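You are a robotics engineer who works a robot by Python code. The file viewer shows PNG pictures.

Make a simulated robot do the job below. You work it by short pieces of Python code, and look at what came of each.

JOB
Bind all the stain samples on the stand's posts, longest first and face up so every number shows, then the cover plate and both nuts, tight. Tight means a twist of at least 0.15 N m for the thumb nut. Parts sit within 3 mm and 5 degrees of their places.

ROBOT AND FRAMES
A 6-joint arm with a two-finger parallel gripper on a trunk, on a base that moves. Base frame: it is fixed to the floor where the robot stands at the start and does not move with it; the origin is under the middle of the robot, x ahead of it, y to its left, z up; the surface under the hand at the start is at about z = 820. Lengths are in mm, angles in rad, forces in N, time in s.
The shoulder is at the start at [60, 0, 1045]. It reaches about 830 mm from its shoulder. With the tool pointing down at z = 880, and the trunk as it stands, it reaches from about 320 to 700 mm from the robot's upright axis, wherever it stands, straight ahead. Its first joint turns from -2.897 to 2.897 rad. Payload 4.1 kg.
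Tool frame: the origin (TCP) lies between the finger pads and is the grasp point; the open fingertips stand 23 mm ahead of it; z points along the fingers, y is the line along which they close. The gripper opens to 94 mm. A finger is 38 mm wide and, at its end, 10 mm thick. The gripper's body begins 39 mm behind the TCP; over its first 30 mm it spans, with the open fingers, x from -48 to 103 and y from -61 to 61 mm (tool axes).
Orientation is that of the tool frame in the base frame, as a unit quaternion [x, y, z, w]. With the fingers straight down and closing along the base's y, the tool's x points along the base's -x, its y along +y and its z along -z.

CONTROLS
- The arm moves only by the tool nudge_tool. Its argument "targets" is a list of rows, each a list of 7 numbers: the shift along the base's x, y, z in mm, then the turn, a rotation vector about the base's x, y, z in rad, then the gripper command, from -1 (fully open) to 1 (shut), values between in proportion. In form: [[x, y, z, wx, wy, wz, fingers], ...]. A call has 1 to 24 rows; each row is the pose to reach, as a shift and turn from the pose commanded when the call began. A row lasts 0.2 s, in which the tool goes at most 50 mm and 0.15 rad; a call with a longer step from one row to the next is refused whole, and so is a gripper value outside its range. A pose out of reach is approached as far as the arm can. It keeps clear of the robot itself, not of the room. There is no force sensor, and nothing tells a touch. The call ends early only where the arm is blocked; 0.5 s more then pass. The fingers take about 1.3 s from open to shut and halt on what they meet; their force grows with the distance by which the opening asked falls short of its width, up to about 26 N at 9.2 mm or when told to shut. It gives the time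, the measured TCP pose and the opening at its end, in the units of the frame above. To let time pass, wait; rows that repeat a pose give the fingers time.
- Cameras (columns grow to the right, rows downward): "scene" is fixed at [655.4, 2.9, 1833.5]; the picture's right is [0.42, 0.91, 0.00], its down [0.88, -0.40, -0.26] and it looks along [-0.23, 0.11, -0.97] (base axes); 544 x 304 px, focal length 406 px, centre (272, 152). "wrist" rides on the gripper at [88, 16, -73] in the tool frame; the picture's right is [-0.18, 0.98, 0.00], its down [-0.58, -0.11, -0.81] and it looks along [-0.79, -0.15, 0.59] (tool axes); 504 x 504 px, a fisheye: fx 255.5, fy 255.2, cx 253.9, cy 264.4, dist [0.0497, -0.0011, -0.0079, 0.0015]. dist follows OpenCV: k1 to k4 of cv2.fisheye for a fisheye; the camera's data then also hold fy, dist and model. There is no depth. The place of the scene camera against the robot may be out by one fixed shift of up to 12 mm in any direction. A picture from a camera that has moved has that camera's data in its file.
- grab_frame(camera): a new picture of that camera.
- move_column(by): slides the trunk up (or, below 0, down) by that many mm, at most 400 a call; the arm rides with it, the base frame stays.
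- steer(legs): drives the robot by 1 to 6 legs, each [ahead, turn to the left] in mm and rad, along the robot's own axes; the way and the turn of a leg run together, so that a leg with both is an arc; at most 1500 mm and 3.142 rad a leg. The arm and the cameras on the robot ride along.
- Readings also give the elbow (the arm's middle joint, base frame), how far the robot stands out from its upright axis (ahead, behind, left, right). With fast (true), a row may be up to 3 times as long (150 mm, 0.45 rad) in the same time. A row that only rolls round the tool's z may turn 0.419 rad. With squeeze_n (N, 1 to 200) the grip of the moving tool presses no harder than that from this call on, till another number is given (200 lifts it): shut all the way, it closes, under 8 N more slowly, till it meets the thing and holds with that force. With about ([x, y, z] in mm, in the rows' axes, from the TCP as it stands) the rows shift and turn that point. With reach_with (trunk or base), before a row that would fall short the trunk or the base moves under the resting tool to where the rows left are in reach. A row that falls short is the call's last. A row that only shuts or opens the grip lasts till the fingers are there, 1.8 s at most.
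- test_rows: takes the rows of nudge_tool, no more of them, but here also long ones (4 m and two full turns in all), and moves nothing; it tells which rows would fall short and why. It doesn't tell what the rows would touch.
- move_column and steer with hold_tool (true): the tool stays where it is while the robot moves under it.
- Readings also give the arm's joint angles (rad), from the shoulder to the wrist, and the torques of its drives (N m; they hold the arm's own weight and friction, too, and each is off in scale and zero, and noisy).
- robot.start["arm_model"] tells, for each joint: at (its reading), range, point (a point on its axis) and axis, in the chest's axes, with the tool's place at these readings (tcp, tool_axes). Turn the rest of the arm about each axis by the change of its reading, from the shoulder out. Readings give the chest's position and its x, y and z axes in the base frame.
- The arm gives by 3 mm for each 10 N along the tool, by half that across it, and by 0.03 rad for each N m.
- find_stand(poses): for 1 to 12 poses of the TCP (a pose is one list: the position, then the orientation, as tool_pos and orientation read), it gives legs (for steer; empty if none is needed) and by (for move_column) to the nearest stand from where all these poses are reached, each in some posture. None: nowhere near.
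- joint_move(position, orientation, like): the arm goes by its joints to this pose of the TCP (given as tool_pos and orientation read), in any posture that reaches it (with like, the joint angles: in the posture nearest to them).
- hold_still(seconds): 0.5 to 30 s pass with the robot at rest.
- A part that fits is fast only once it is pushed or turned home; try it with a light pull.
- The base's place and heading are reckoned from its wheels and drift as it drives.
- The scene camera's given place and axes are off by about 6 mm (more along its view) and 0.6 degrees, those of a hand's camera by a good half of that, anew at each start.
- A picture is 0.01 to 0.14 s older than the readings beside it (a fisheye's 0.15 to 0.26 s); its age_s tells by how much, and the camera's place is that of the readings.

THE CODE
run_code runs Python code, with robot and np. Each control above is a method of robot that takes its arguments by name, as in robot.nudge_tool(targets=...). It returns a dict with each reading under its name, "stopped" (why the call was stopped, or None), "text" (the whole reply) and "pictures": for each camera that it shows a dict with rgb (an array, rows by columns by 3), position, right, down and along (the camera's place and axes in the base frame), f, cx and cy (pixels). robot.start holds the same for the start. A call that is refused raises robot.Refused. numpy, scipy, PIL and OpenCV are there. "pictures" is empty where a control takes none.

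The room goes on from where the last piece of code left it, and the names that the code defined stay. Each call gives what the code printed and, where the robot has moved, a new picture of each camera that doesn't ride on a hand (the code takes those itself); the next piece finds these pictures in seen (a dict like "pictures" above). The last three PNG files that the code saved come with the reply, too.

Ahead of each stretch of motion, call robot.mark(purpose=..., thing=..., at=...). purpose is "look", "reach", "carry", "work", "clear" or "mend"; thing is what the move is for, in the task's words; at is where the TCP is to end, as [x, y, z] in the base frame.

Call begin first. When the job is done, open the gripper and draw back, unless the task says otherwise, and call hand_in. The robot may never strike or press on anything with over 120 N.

Request:
begin()

```text
The code runs in /workdir/runs/start0.
clock: 0.0
tool_pos: [356.4, 240.8, 1106.9]
orientation: [0.0, 1.0, 0.0, 0.0]
gripper_width: 93.9
joint angles: [-0.682, 0.045, 0.0, 1.843, 0.0, 1.253, 0.682]
joint torques: [-0.64, -10.19, 0.02, -8.14, 0.09, 0.04, 0.03]
elbow: [98.7, 33.0, 1355.4]
trunk travel left (down, up): [-475.0, 115.0]
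robot x, y, heading: [-5.0, -1.9, -0.003]
stands out: [409.0, 255.0, 302.0, 268.0]
chest position: [-0.8, 0.5, 1044.7]
chest axes: [[1.0, 0.0, 0.0], [0.0, 1.0, -0.0001], [0.0, 0.0001, 1.0]]
at 0 s; pictures: scene
```

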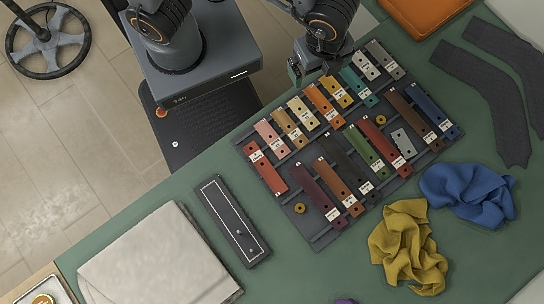

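```python
from PIL import Image
import cv2, json
print(robot.start.keys())
print(robot.start['arm_model'])
s=robot.grab_frame(camera='scene'); w=robot.grab_frame(camera='wrist')
print(s.keys())
for r in (s,w):
    for k,p in r['pictures'].items():
        print(k,{a:b for a,b in p.items() if a!='rgb'})
S=s['pictures']['scene']; W=w['pictures']['wrist']
Image.fromarray(S['rgb']).crop((180,20,480,290)).resize((1500,1350),Image.LANCZOS).save('s.png')
Image.fromarray(W['rgb']).resize((1260,1260),Image.LANCZOS).save('w.png')
```

```text
dict_keys(['stopped', 'text', 'clock', 'tool_pos', 'orientation', 'gripper_width', 'joint angles', 'joint torques', 'elbow', 'trunk travel left (down, up)', 'robot x, y, heading', 'stands out', 'chest position', 'chest axes', 'pictures', 'arm_model'])
{'at': [-0.68242, 0.04555, 0.0, 1.84289, 0.0, 1.25315, 0.68225], 'range': [[-2.86234, 2.86234], [-1.46608, 2.05949], [0.0, 0.0], [0.03491, 2.56563], [-2.86234, 2.86234], [-2.00713, 2.00713], [-3.00197, 3.00197]], 'point': [[60.0, -0.1, -160.8], [60.0, -0.1, 0.1], [63.3, 2.6, 93.6], [99.1, 31.6, 310.3], [187.4, 103.4, 311.0], [356.3, 240.6, 239.5], [356.3, 240.6, 169.5]], 'axis': [[0.0, 0.0001, -1.0], [-0.6307, 0.7761, 0.0001], [0.0, 0.0, 0.0], [-0.6307, 0.7761, 0.0001], [0.7373, 0.5992, -0.3122], [-0.6307, 0.7761, 0.0001], [0.0, 0.0001, -1.0]], 'slides': [False, False, False, False, False, False, False], 'tcp': [356.3, 240.6, 62.5], 'tool_axes': [[-1.0, -0.0001, 0.0], [-0.0001, 1.0, 0.0001], [0.0, 0.0001, -1.0]]}
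dict_keys(['stopped', 'text', 'taken', 'pictures'])
scene {'position': array([ 655.4,    2.9, 1833.5]), 'right': array([0.4179, 0.9085, 0.    ]), 'down': array([ 0.8782, -0.4039, -0.2563]), 'along': array([-0.2328,  0.1071, -0.9666]), 'f': 406.3, 'cx': 272.0, 'cy': 152.0, 'age_s': 0.056}
wrist {'position': array([ 269.2,  256.2, 1181.3]), 'right': array([ 1.831e-01,  9.831e-01, -5.000e-04]), 'down': array([ 0.5814, -0.1079,  0.8064]), 'along': array([ 0.7927, -0.1479, -0.5913]), 'f': 255.5, 'cx': 253.9, 'cy': 264.4, 'fy': 255.2, 'dist': array([ 0.0497, -0.0011, -0.0079,  0.0015]), 'model': 'fisheye', 'age_s': 0.224}
at 0 s; pictures: s.png, w.png
```

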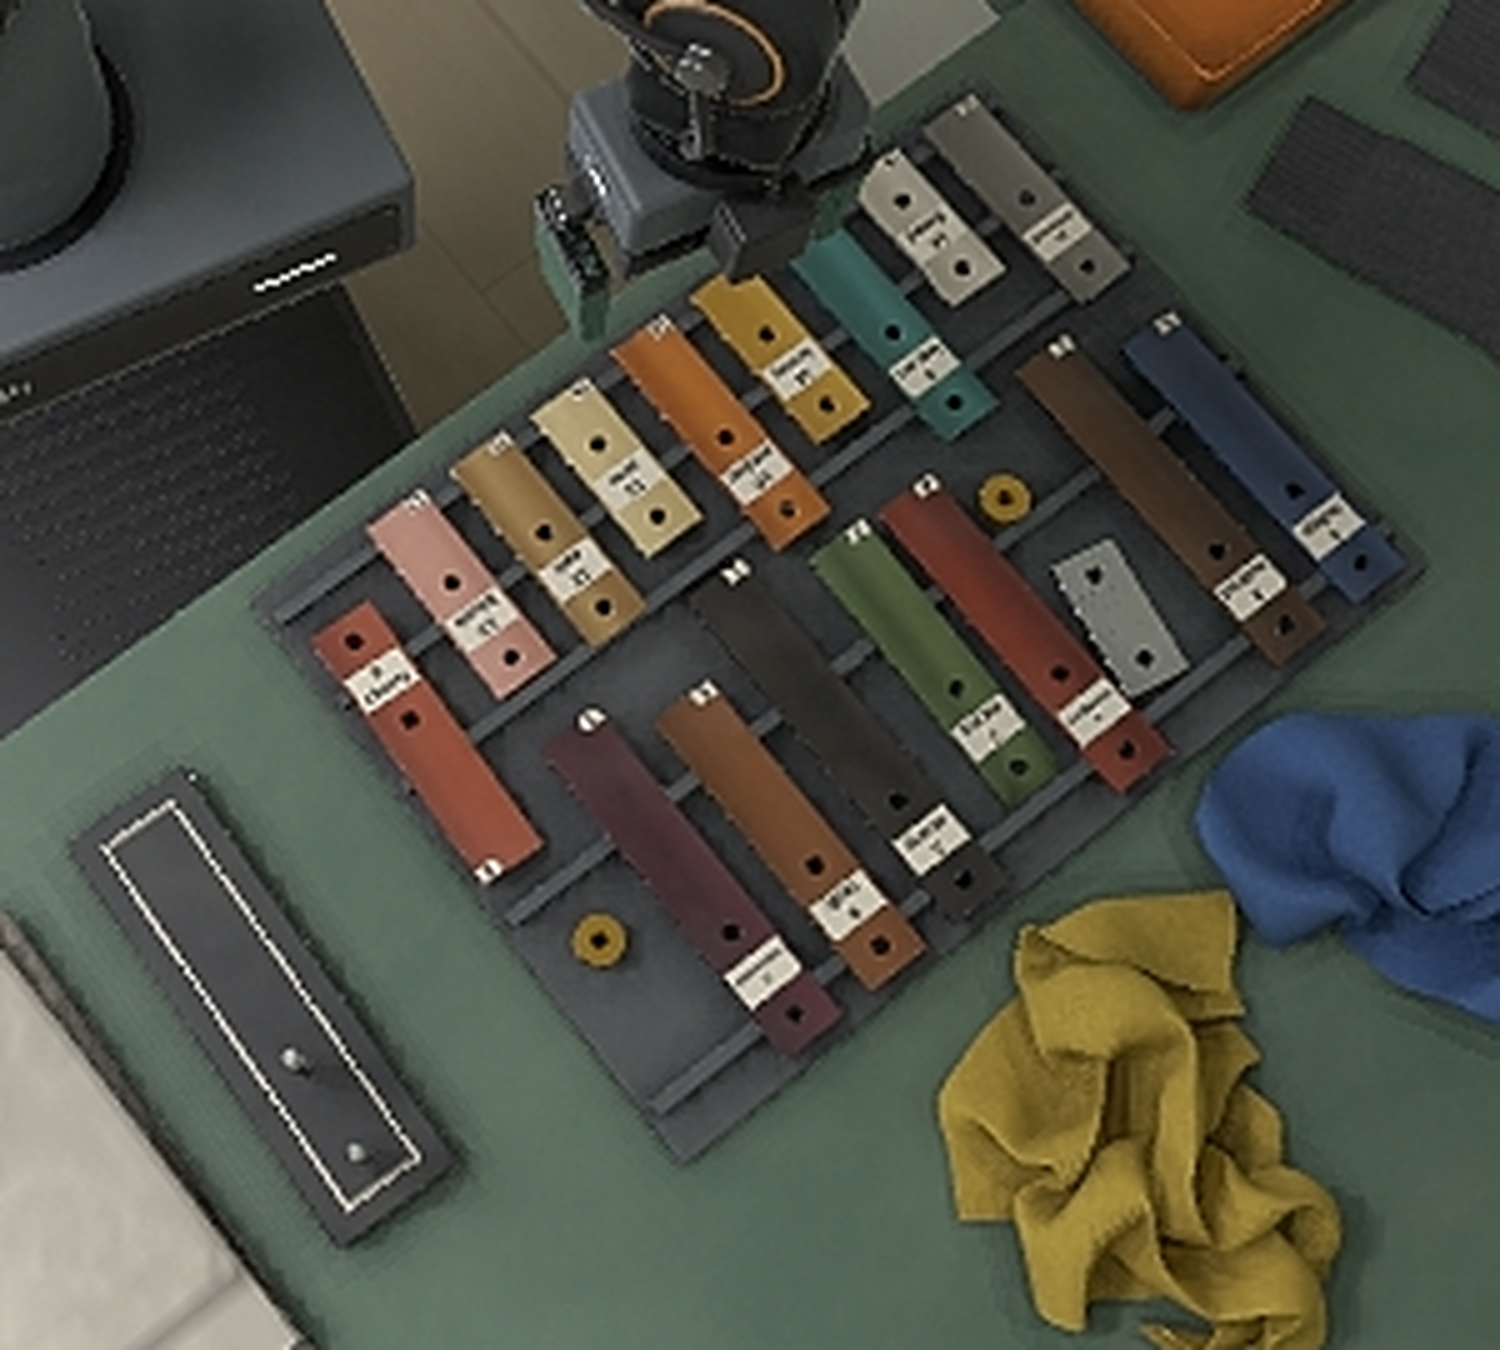

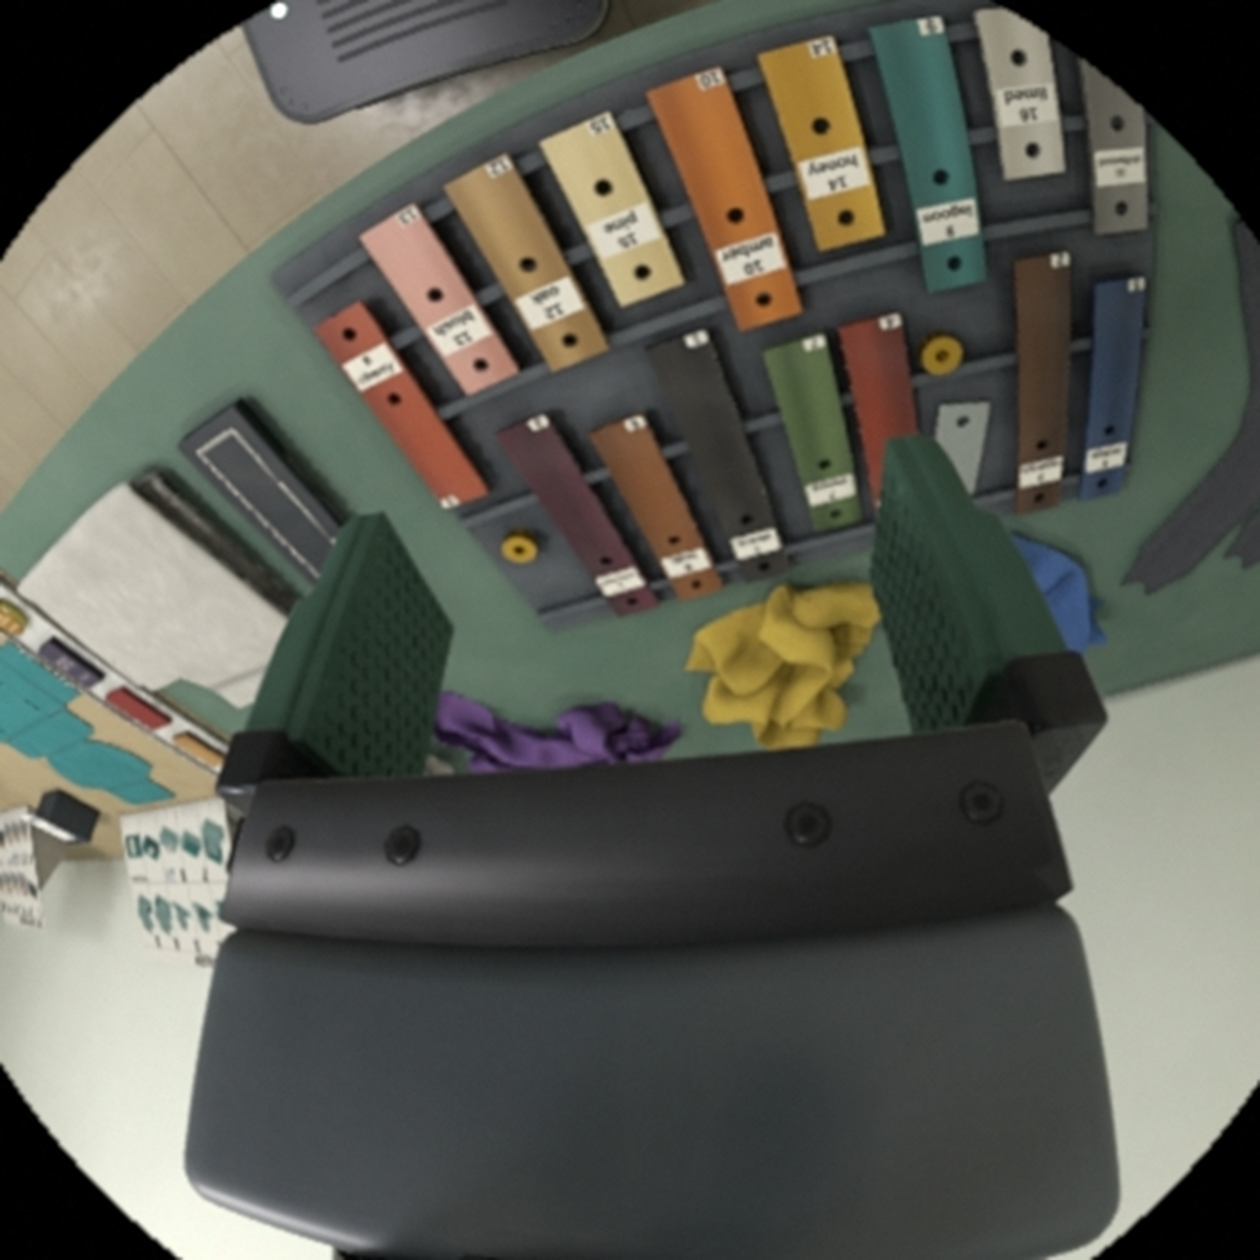

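```python
from scipy.spatial.transform import Rotation as Rot
from PIL import ImageDraw
def camR(c): return np.array([c['right'],c['down'],c['along']],float)
def proj(c,P):
    P=np.asarray(P,float); q=(P-np.array(c['position']))@camR(c).T
    if c.get('model')=='fisheye':
        r=np.hypot(q[...,0],q[...,1]); th=np.arctan2(r,q[...,2]); k=c['dist']
        td=th*(1+k[0]*th**2+k[1]*th**4+k[2]*th**6+k[3]*th**8)
        s=td/np.maximum(r,1e-9)
        return np.stack([c['f']*q[...,0]*s+c['cx'],c['fy']*q[...,1]*s+c['cy']],-1)
    return np.stack([c['f']*q[...,0]/q[...,2]+c['cx'],c['f']*q[...,1]/q[...,2]+c['cy']],-1)
def ray(c,uv):
    uv=np.asarray(uv,float)
    if c.get('model')=='fisheye':
        x=(uv[...,0]-c['cx'])/c['f']; y=(uv[...,1]-c['cy'])/c['fy']; td=np.hypot(x,y); th=td.copy(); k=c['dist']
        for i in range(12):
            th=th-(th*(1+k[0]*th**2+k[1]*th**4+k[2]*th**6+k[3]*th**8)-td)/(1+3*k[0]*th**2+5*k[1]*th**4+7*k[2]*th**6+9*k[3]*th**8)
        s=np.sin(th)/np.maximum(td,1e-9); d=np.stack([x*s,y*s,np.cos(th)],-1)
    else:
        d=np.stack([(uv[...,0]-c['cx'])/c['f'],(uv[...,1]-c['cy'])/c['f'],np.ones(uv.shape[:-1])],-1)
    d=d@np.linalg.inv(camR(c)).T
    return d/np.linalg.norm(d,axis=-1,keepdims=True)
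def onz(c,uv,z):
    d=ray(c,uv); p=np.array(c['position'],float); t=(z-p[2])/d[...,2]
    return p+d*t[...,None]
def ortho(c,z,x0,x1,y0,y1,s=2,grid=50,name=None):
    # picture: right=+y, down=+x
    X,Y=np.meshgrid(np.arange(x0,x1,1/s),np.arange(y0,y1,1/s),indexing='ij')
    uv=proj(c,np.stack([X,Y,np.full_like(X,z)],-1)).astype(np.float32)
    im=cv2.remap(np.ascontiguousarray(c['rgb']),uv[...,0],uv[...,1],cv2.INTER_CUBIC)
    if name:
        I=Image.fromarray(im); d=ImageDraw.Draw(I,'RGBA')
        if grid:
            for x in np.arange(np.ceil(x0/grid)*grid,x1,grid):
                d.line([(0,(x-x0)*s),(I.width,(x-x0)*s)],fill=(0,255,255,70)); d.text((2,(x-x0)*s),'%g'%x,fill=(255,255,0,255))
            for y in np.arange(np.ceil(y0/grid)*grid,y1,grid):
                d.line([((y-y0)*s,0),((y-y0)*s,I.height)],fill=(0,255,255,70)); d.text(((y-y0)*s+2,2),'%g'%y,fill=(255,255,0,255))
        I.save(name)
    return im
ortho(S,835,250,750,-200,560,2,50,'so.png');ortho(W,835,250,750,-200,560,2,50,'wo.png');
S0,W0=S,W
```

```text
at 0 s; pictures: so.png, wo.png
```

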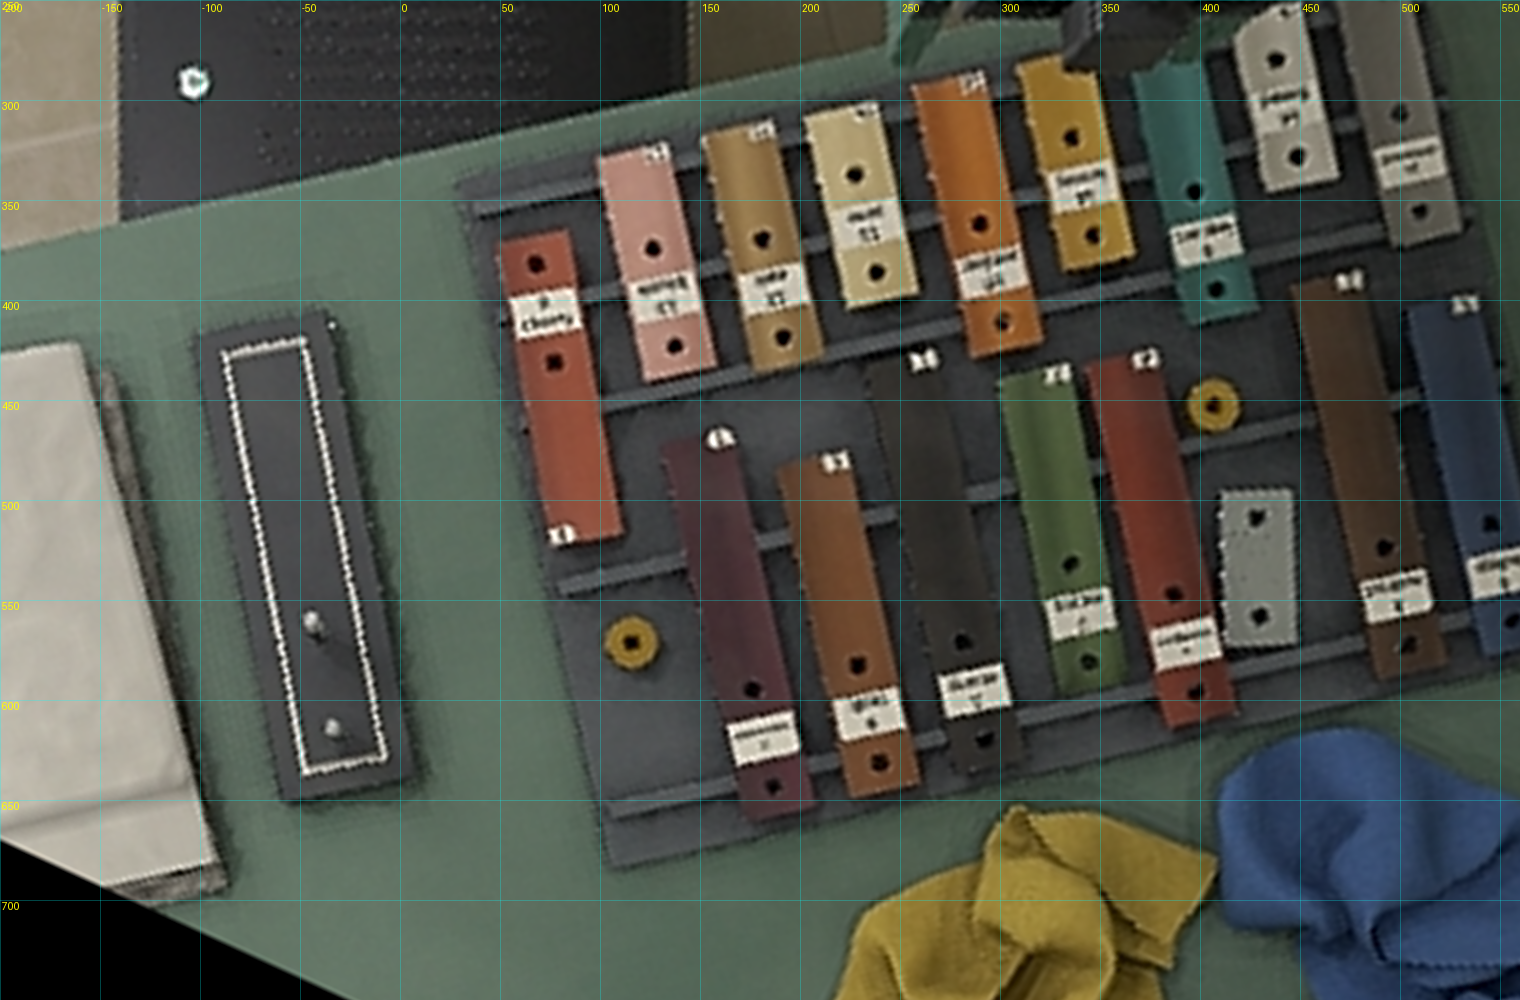

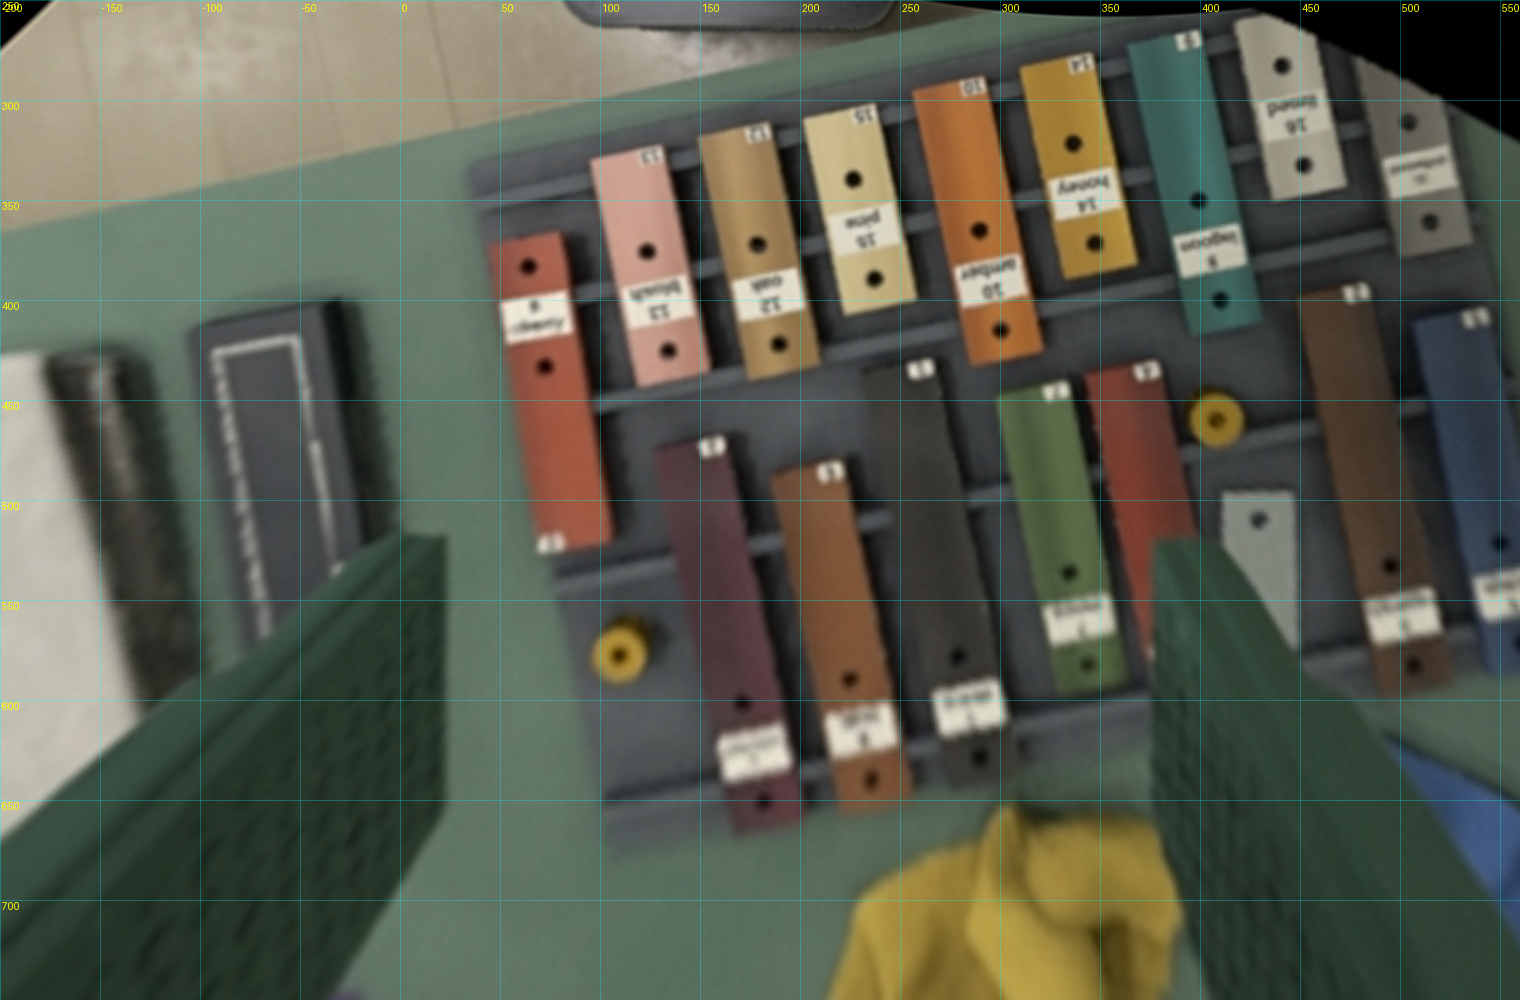

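```python
def Rz(a): return Rot.from_rotvec([0,0,a])
R0=Rot.from_quat([0,1,0,0])
def Q(yaw): return (Rz(yaw)*R0)
Image.fromarray(S['rgb']).resize((1632,912),Image.LANCZOS).save('s.png')
Image.fromarray(S['rgb']).crop((215,215,275,275)).resize((960,960),Image.BICUBIC).save('s2.png')
for z in (820,): print('edge',onz(S,[[54,259],[170,174],[262,112],[377,24]],z))
for z in (700,800,900): print('chest',z,onz(S,[[160,97],[262,65]],z))
for z in (200,300): print('base',z,onz(S,[[170,174],[262,112],[175,144],[161,112]],z))
pts={'5':(458,533),'5b':(488,540),'2':(470,480),'cover':(533,429),'post':(613,-34),'13':(385,128),'15':(350,228),'1':(515,270)}
poses=[[*p,865,*Q(0.2).as_quat()] for p in pts.values()]
print(robot.find_stand(poses=poses)['text'])
for k,p in pts.items():
    r=robot.test_rows(targets=[[p[0]-356.4,p[1]-240.8,865-1106.9,0,0,0.2,0]]); print(k,r['text'])
```

```text
edge [[ 434.11881954 -474.13269969  820.        ]
 [ 355.43725301 -144.75380902  820.        ]
 [ 300.57316877  136.94979269  820.        ]
 [ 196.05278956  539.63387894  820.        ]]
chest 700 [[  87.51570107 -104.92975936  700.        ]
 [ 119.37115532  215.78680827  700.        ]]
chest 800 [[137.61577155 -95.4167678  800.        ]
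 [166.66086372 197.00544009 800.        ]]
chest 900 [[187.71584203 -85.90377624 900.        ]
 [213.95057211 178.22407192 900.        ]]
base 200 [[ 171.93759526 -235.07977014  200.        ]
 [  83.51087438  218.95361259  200.        ]
 [  61.01268519 -170.10320254  200.        ]
 [ -96.72178062 -172.92940075  200.        ]]
base 300 [[ 201.53431425 -220.51106673  300.        ]
 [ 118.52092186  205.72719002  300.        ]
 [  97.40003229 -159.51225044  300.        ]
 [ -50.67820666 -162.16543377  300.        ]]
legs: [[0.0, 0.785], [106.1, 0.0], [0.0, -0.524]]
by: 0.0
5 would fall short: row 1 (row 1: the arm is stretched; short by 16.0 mm and 0.0 rad; no clear posture reaches the last pose from here; it does with the base 200.0 mm ahead and 0.0 to the left; it does with the tool turned by [0.436, -0.297, 0.0] rad about the base axes; with reach_with the robot looks for a place from which the rows are in reach)
5b would fall short: row 1 (row 1: the arm is stretched; short by 48.0 mm and 0.017 rad; no clear posture reaches the last pose from here; it does with the base 200.0 mm ahead and 0.0 to the left; it does with the tool turned by [0.436, -0.297, 0.0] rad about the base axes; with reach_with the robot looks for a place from which the rows are in reach)
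2 every row is in reach
cover every row is in reach
post every row is in reach
13 every row is in reach
15 every row is in reach
1 every row is in reach
at 0 s; pictures: scene, s.png, s2.png
```

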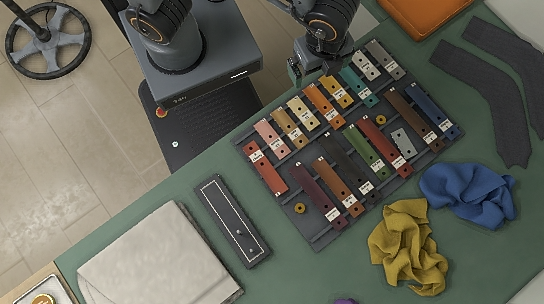

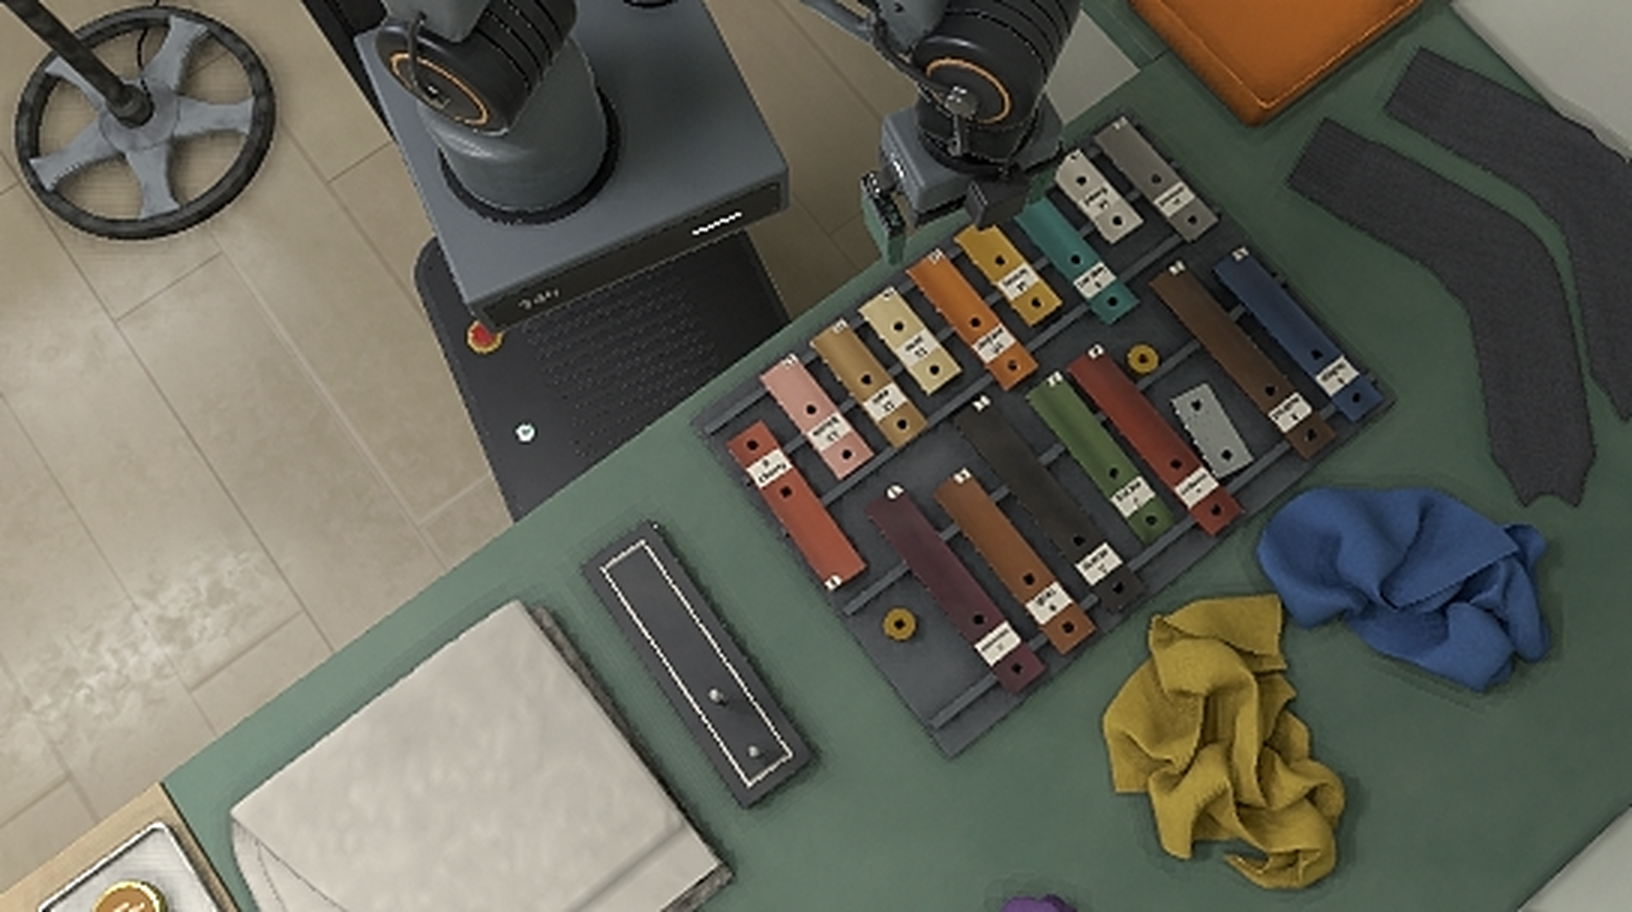

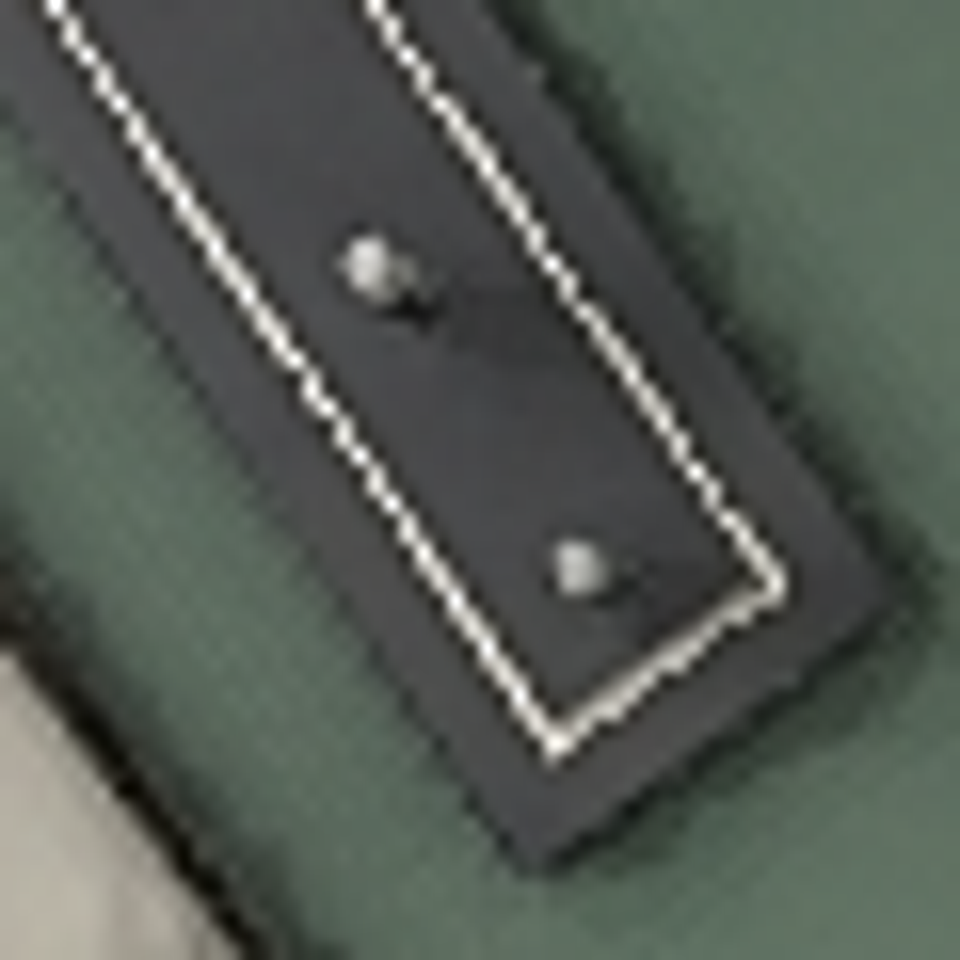

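```python
LOG=[]
def snap(tag):
    p=robot.grab_frame(camera='wrist')['pictures']['wrist']
    p=dict(p); p['tag']=tag; p['tcp']=np.array(cur['tool_pos'],float); p['q']=np.array(cur['orientation'],float); p['j']=cur['joint angles']; p['gw']=cur['gripper_width']
    LOG.append(p); return p
def show(p,name='w.png',k=2.5,box=None):
    I=Image.fromarray(p['rgb'])
    if box: I=I.crop(box)
    I.resize((int(I.width*k),int(I.height*k)),Image.BICUBIC).save(name)
robot.mark(purpose='reach',thing='stain sample 1',at=[350,313,1107])
cur=robot.steer(legs=[[55,0.2]])
print(cur['text'])
W1=snap('base'); show(W1)
print({a:b for a,b in W1.items() if a!='rgb'})
```

```text
clock: 1.5
tool_pos: [352.0, 314.0, 1106.9]
orientation: [-0.101, 0.995, 0.0, 0.0]
gripper_width: 93.9
joint angles: [-0.682, 0.047, 0.0, 1.843, 0.0, 1.253, 0.682]
joint torques: [-0.51, -9.89, 0.07, -8.28, 0.08, 0.07, 0.07]
elbow: [144.4, 56.4, 1354.5]
trunk travel left (down, up): [-475.0, 115.0]
robot x, y, heading: [50.9, 5.8, 0.203]
stands out: [409.0, 261.0, 302.0, 268.0]
chest position: [52.4, 4.6, 1045.0]
chest axes: [[0.9795, 0.2015, 0.0001], [-0.2015, 0.9795, -0.0001], [-0.0001, 0.0, 1.0]]
{'position': array([ 265.2,  311.1, 1180.1]), 'right': array([-0.0185,  0.9998, -0.0011]), 'down': array([0.5909, 0.0119, 0.8067]), 'along': array([ 0.8066,  0.0143, -0.591 ]), 'f': 255.5, 'cx': 253.9, 'cy': 264.4, 'fy': 255.2, 'dist': array([ 0.0497, -0.0011, -0.0079,  0.0015]), 'model': 'fisheye', 'age_s': 0.212, 'tag': 'base', 'tcp': array([ 352. ,  314. , 1106.9]), 'q': array([-0.101,  0.995,  0.   ,  0.   ]), 'j': [-0.682, 0.047, 0.0, 1.843, 0.0, 1.253, 0.682], 'gw': 93.9}
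at 1 s; pictures: scene, w.png
```

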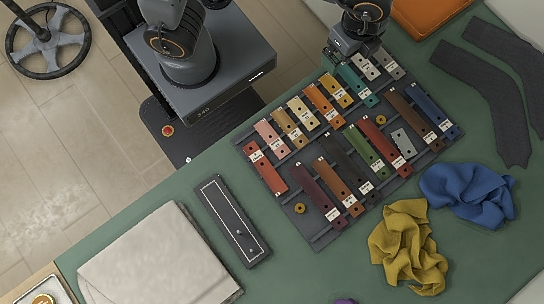

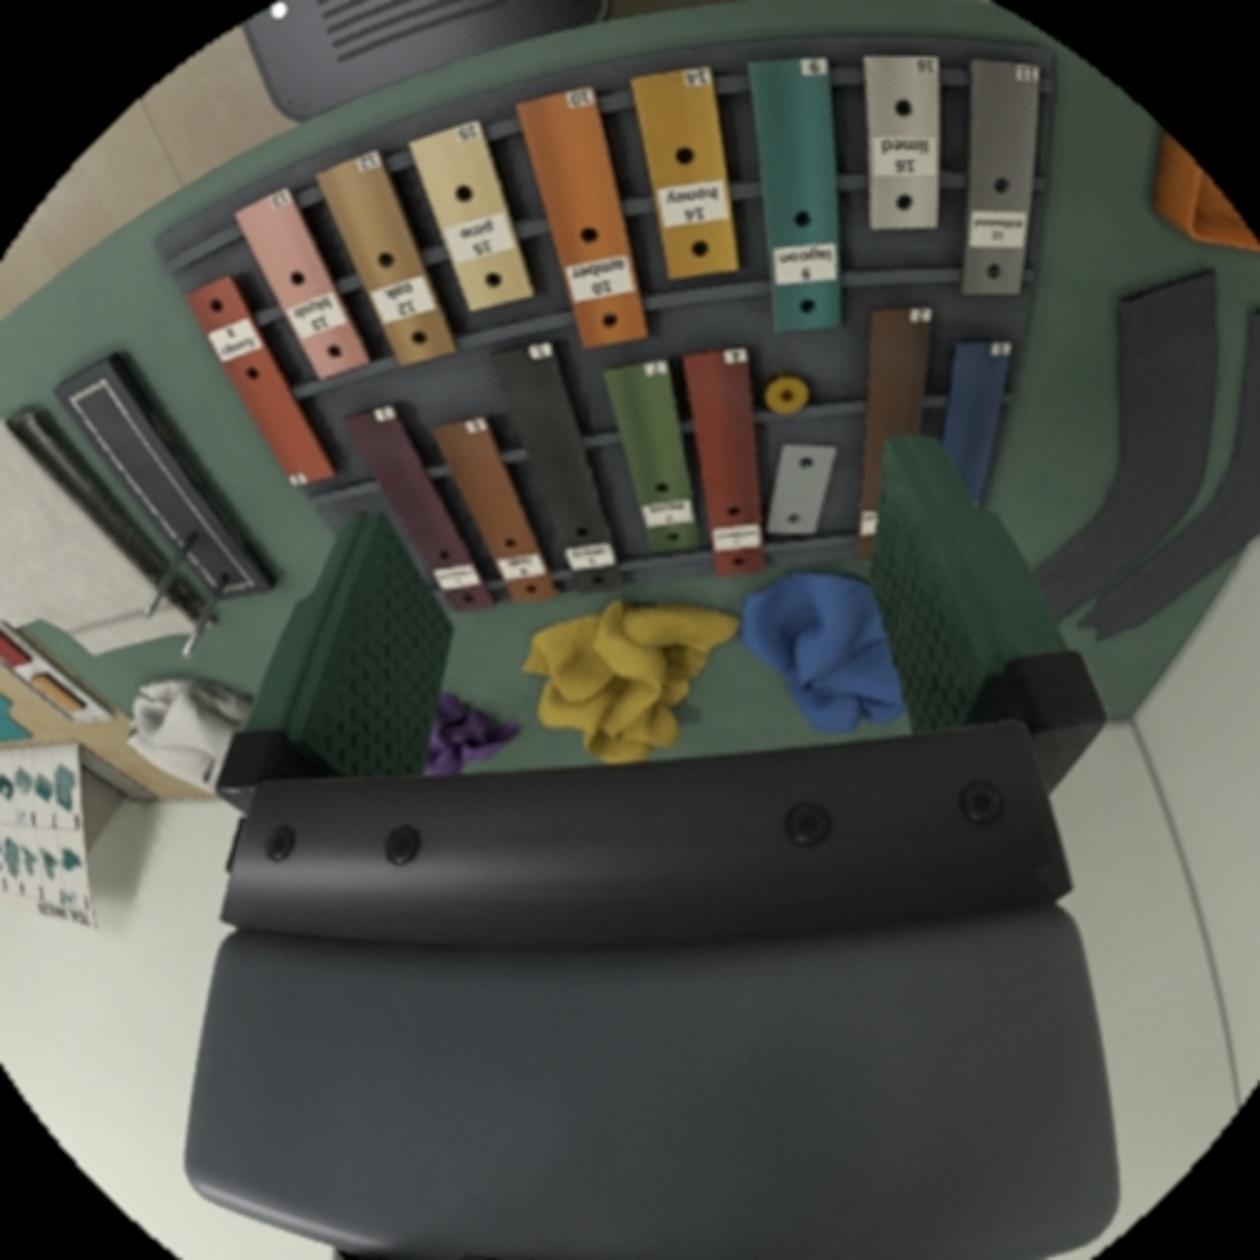

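```python
S1=seen['scene']
show(W1,'w.png',12,(40,195,120,275))
def tri(obs):
    A=np.zeros((3,3));b=np.zeros(3)
    for c,uv in obs:
        d=ray(c,np.array(uv,float));M=np.eye(3)-np.outer(d,d);A+=M;b+=M@np.array(c['position'])
    P=np.linalg.solve(A,b)
    return P,[np.round(proj(c,P)-uv,2) for c,uv in obs]
def px(x,y,k=2.5,o=(0,0)): return np.array([x/k-0.5+o[0],y/k-0.5+o[1]])
for b,t,s in (((193,537),(150,613),(368,266)),((225,577),(187,653),(578,567))):
    print('tip',tri([(W1,px(*t)),(S0,px(*s,16,(215,215)))]))
    for z in (830,835,840): print(z,onz(W1,px(*b),z))
ortho(W1,835,230,700,-150,600,2,50,'wo.png');ortho(S1,835,230,700,-150,600,2,50,'so.png');
```

```text
tip (array([566.87031066, -41.88189014, 919.79618828]), [array([0.69, 0.29]), array([-0.61, -0.25])])
830 [573.96118374 -52.11735398 830.        ]
835 [569.55156958 -46.93001674 835.        ]
840 [565.14195541 -41.74267949 840.        ]
tip (array([615.19822776, -32.90706762, 921.07299231]), [array([1.27, 0.53]), array([-1.21, -0.42])])
830 [623.42754015 -43.75187028 830.        ]
835 [618.31146559 -38.68400581 835.        ]
840 [613.19539104 -33.61614134 840.        ]
at 1 s; pictures: w.png, wo.png, so.png
```

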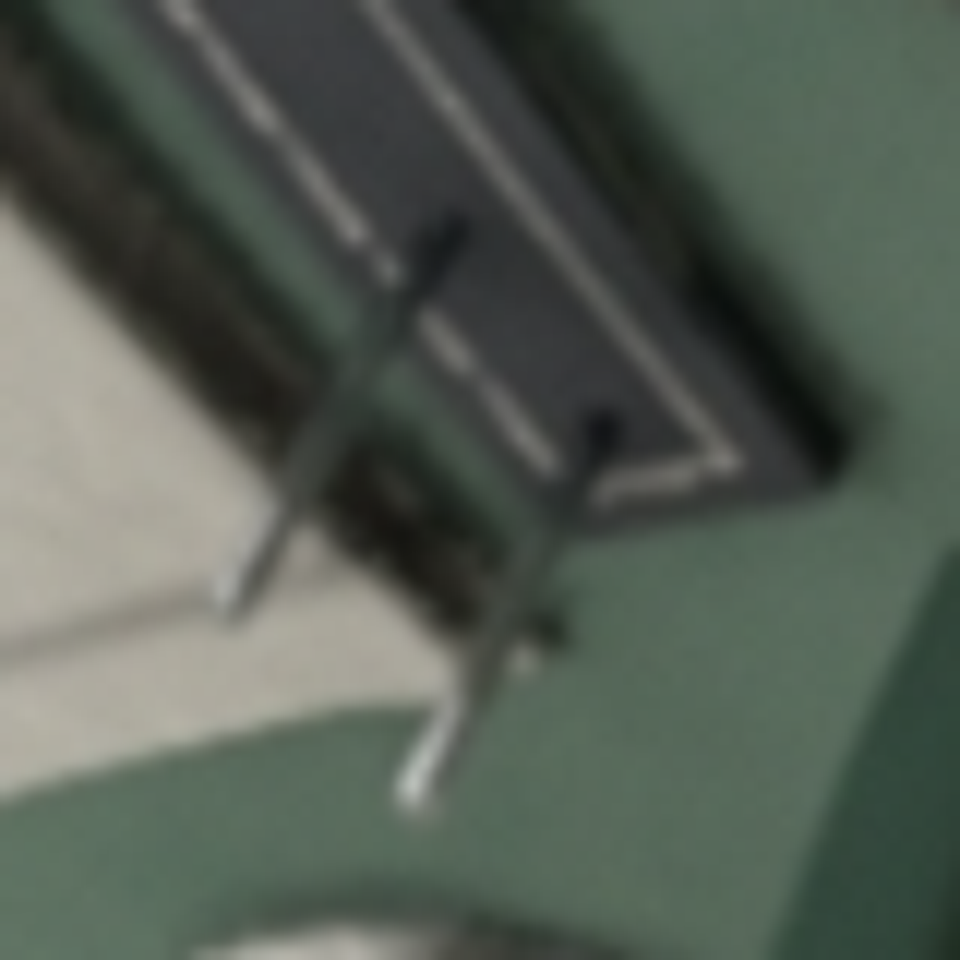

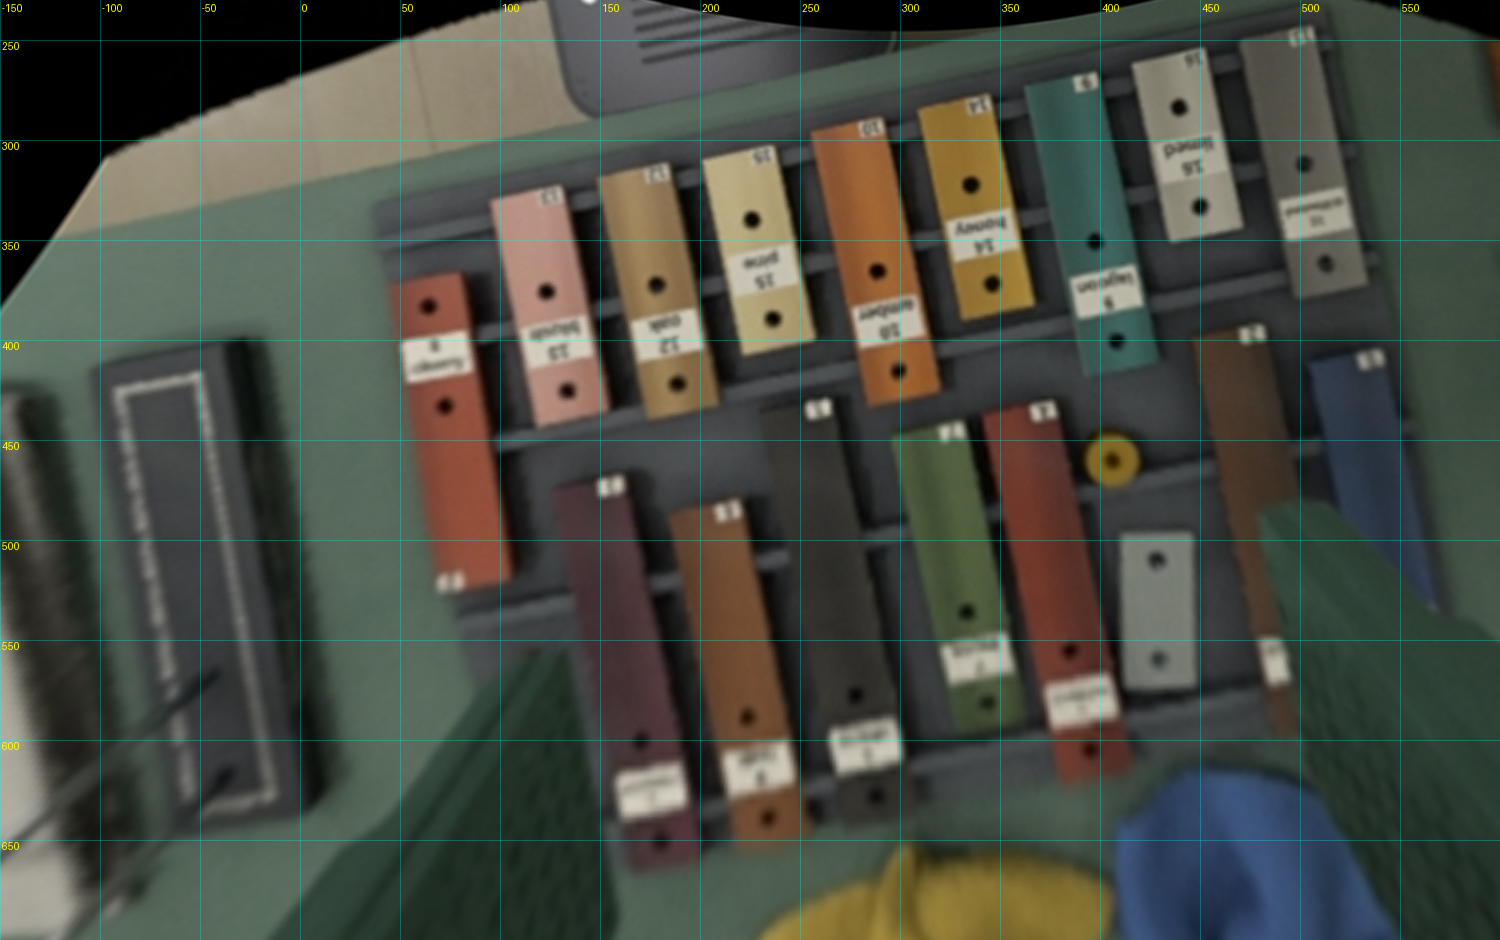

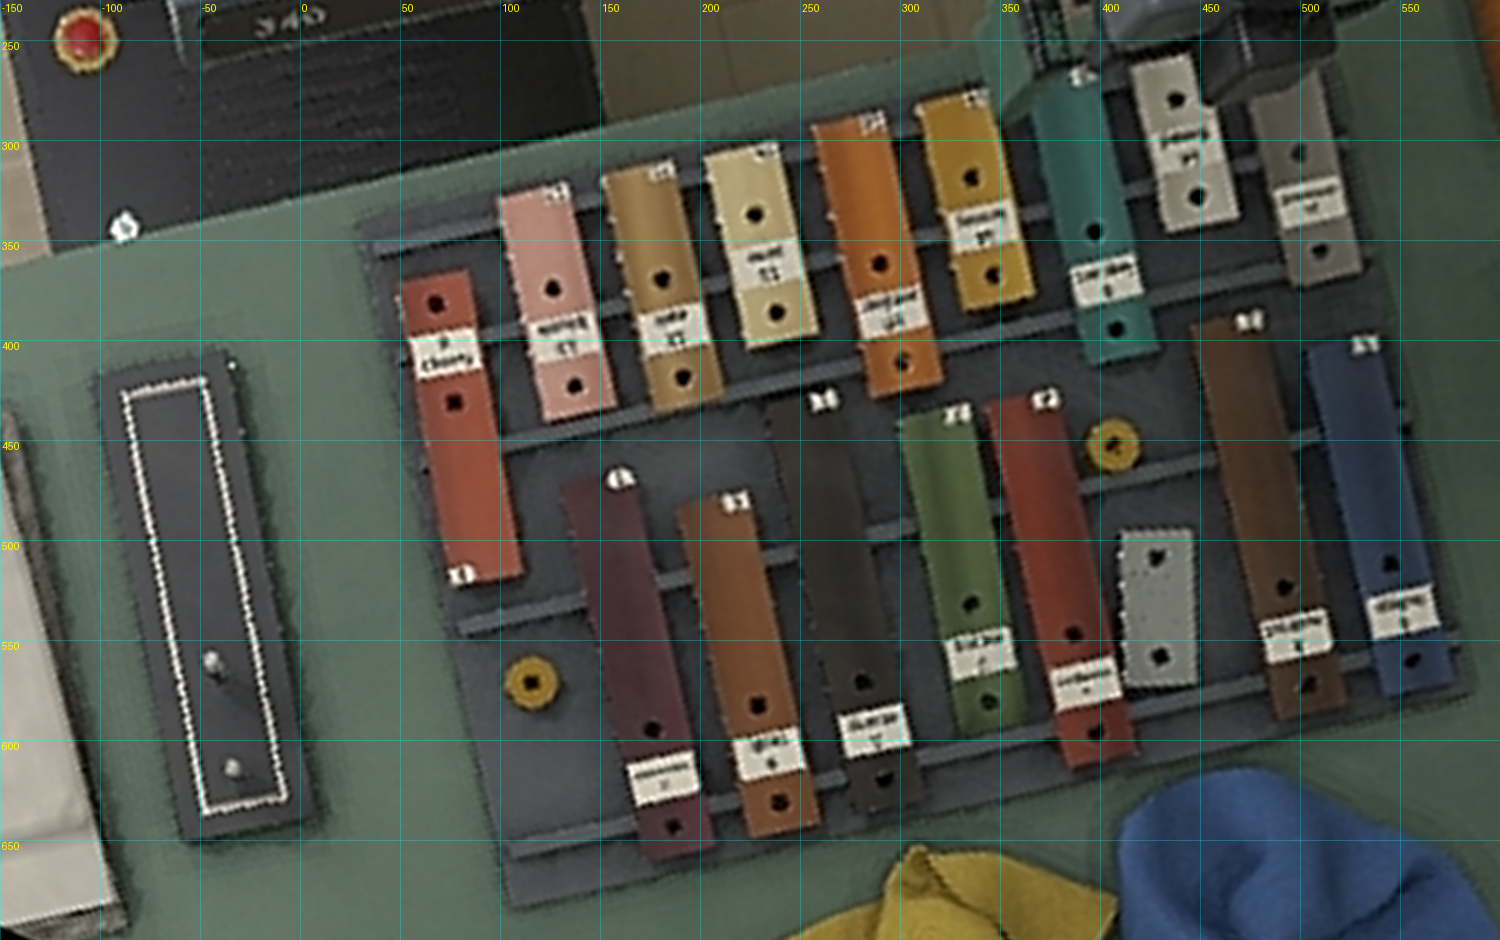

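```python
CMD={'p':np.array(cur['tool_pos'],float),'R':Q(0.203),'w':94.0}
def g_of(w): return float(np.clip(1-2*w/94.0,-1,1))
def send(poses,**kw):
    # poses: list of (p,R,w) absolute commanded
    global cur
    rows=[[*(np.array(p)-CMD['p']),*(R*CMD['R'].inv()).as_rotvec(),g_of(w)] for p,R,w in poses]
    rows=[[float(v) for v in r] for r in rows]
    cur=robot.nudge_tool(targets=rows,**kw)
    CMD['p']=np.array(poses[-1][0],float);CMD['R']=poses[-1][1];CMD['w']=poses[-1][2]
    e=(Rot.from_quat(cur['orientation'])*CMD['R'].inv()).as_rotvec()
    print('t %.1f rows %d cmd %s err %s %s w %.1f stopped %s'%(cur['clock'],len(rows),np.round(CMD['p'],1),np.round(np.array(cur['tool_pos'])-CMD['p'],1),np.round(e,3),cur['gripper_width'],cur['stopped']))
    if cur['stopped']: print(cur['text'])
    return cur
def rounded(pts,r):
    pts=[np.array(p,float) for p in pts]; out=[pts[0]]
    for i in range(1,len(pts)-1):
        a,b,c=pts[i-1:i+2]; la=np.linalg.norm(b-a); lc=np.linalg.norm(c-b)
        ri=r[i-1] if hasattr(r,'__len__') else r
        ra=min(ri,la*(0.9 if i==1 else 0.5)); rc=min(ri,lc*(0.9 if i==len(pts)-2 else 0.5))
        p0=b+(a-b)*ra/max(la,1e-9); p2=b+(c-b)*rc/max(lc,1e-9)
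        for t in np.linspace(0,1,15): out.append((1-t)**2*p0+2*t*(1-t)*b+t*t*p2)
    out.append(pts[-1]); return np.array(out)
def plan(pts,R=None,w=None,v=45,r=40,a0=9,a1=6,acc=16,rot=(0,1),wf=(0,1),p0=None,Rs=None,ws=None,nmin=1):
    p0=CMD['p'] if p0 is None else p0; Rs=CMD['R'] if Rs is None else Rs; ws=CMD['w'] if ws is None else ws
    R=Rs if R is None else R; w=ws if w is None else w
    P=rounded([p0]+list(pts),r); s=np.r_[0,np.cumsum(np.linalg.norm(np.diff(P,axis=0),axis=1))]; L=s[-1]
    rv=(R*Rs.inv()).as_rotvec()
    for n in range(nmin,60):
        st=np.array([min(v,a0+acc*i,a1+acc*(n-1-i)) for i in range(n)],float)
        if st.sum()<L: continue
        f=np.cumsum(st)/st.sum(); fr=np.clip((f-rot[0])/(rot[1]-rot[0]),0,1)
        if np.max(np.diff(np.r_[0,fr]))*np.linalg.norm(rv)<0.145: break
    fw=np.clip((f-wf[0])/(wf[1]-wf[0]),0,1)
    return [(np.array([np.interp(x*L,s,P[:,k]) for k in range(3)]),Rot.from_rotvec(rv*y)*Rs,(w if y2>0 else ws)) for x,y,y2 in zip(f,fr,fw)]
def move(pts,R=None,w=None,**kw):
    return send(plan(pts,R,w,**kw))
robot.mark(purpose='reach',thing='stain sample 1',at=[515,266,905])
move([(505,268,990),(515,266,905)],Q(0.21),44,r=80)
W2=snap('pre1'); show(W2)
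print(cur['text'])
```

```text
t 3.6 rows 9 cmd [515. 266. 905.] err [0.1 0.4 0.8] [-0.004  0.002  0.004] w 43.8 stopped None
clock: 3.6
tool_pos: [515.1, 266.4, 905.8]
orientation: [-0.107, 0.994, -0.002, -0.001]
gripper_width: 43.8
joint angles: [-0.349, 0.586, 0.0, 1.733, 0.0, 0.826, 0.339]
joint torques: [-0.21, -16.19, 0.33, -6.89, 0.09, 0.14, 0.02]
elbow: [286.7, 125.3, 1284.3]
joints allow a turn about the tool's z of: [2.618, -3.316]
trunk travel left (down, up): [-475.0, 115.0]
robot x, y, heading: [50.8, 5.8, 0.203]
stands out: [560.0, 261.0, 289.0, 268.0]
chest position: [52.5, 4.7, 1045.0]
chest axes: [[0.9794, 0.2018, -0.0001], [-0.2018, 0.9794, -0.0002], [0.0, 0.0002, 1.0]]
at 4 s; pictures: scene, w.png
```

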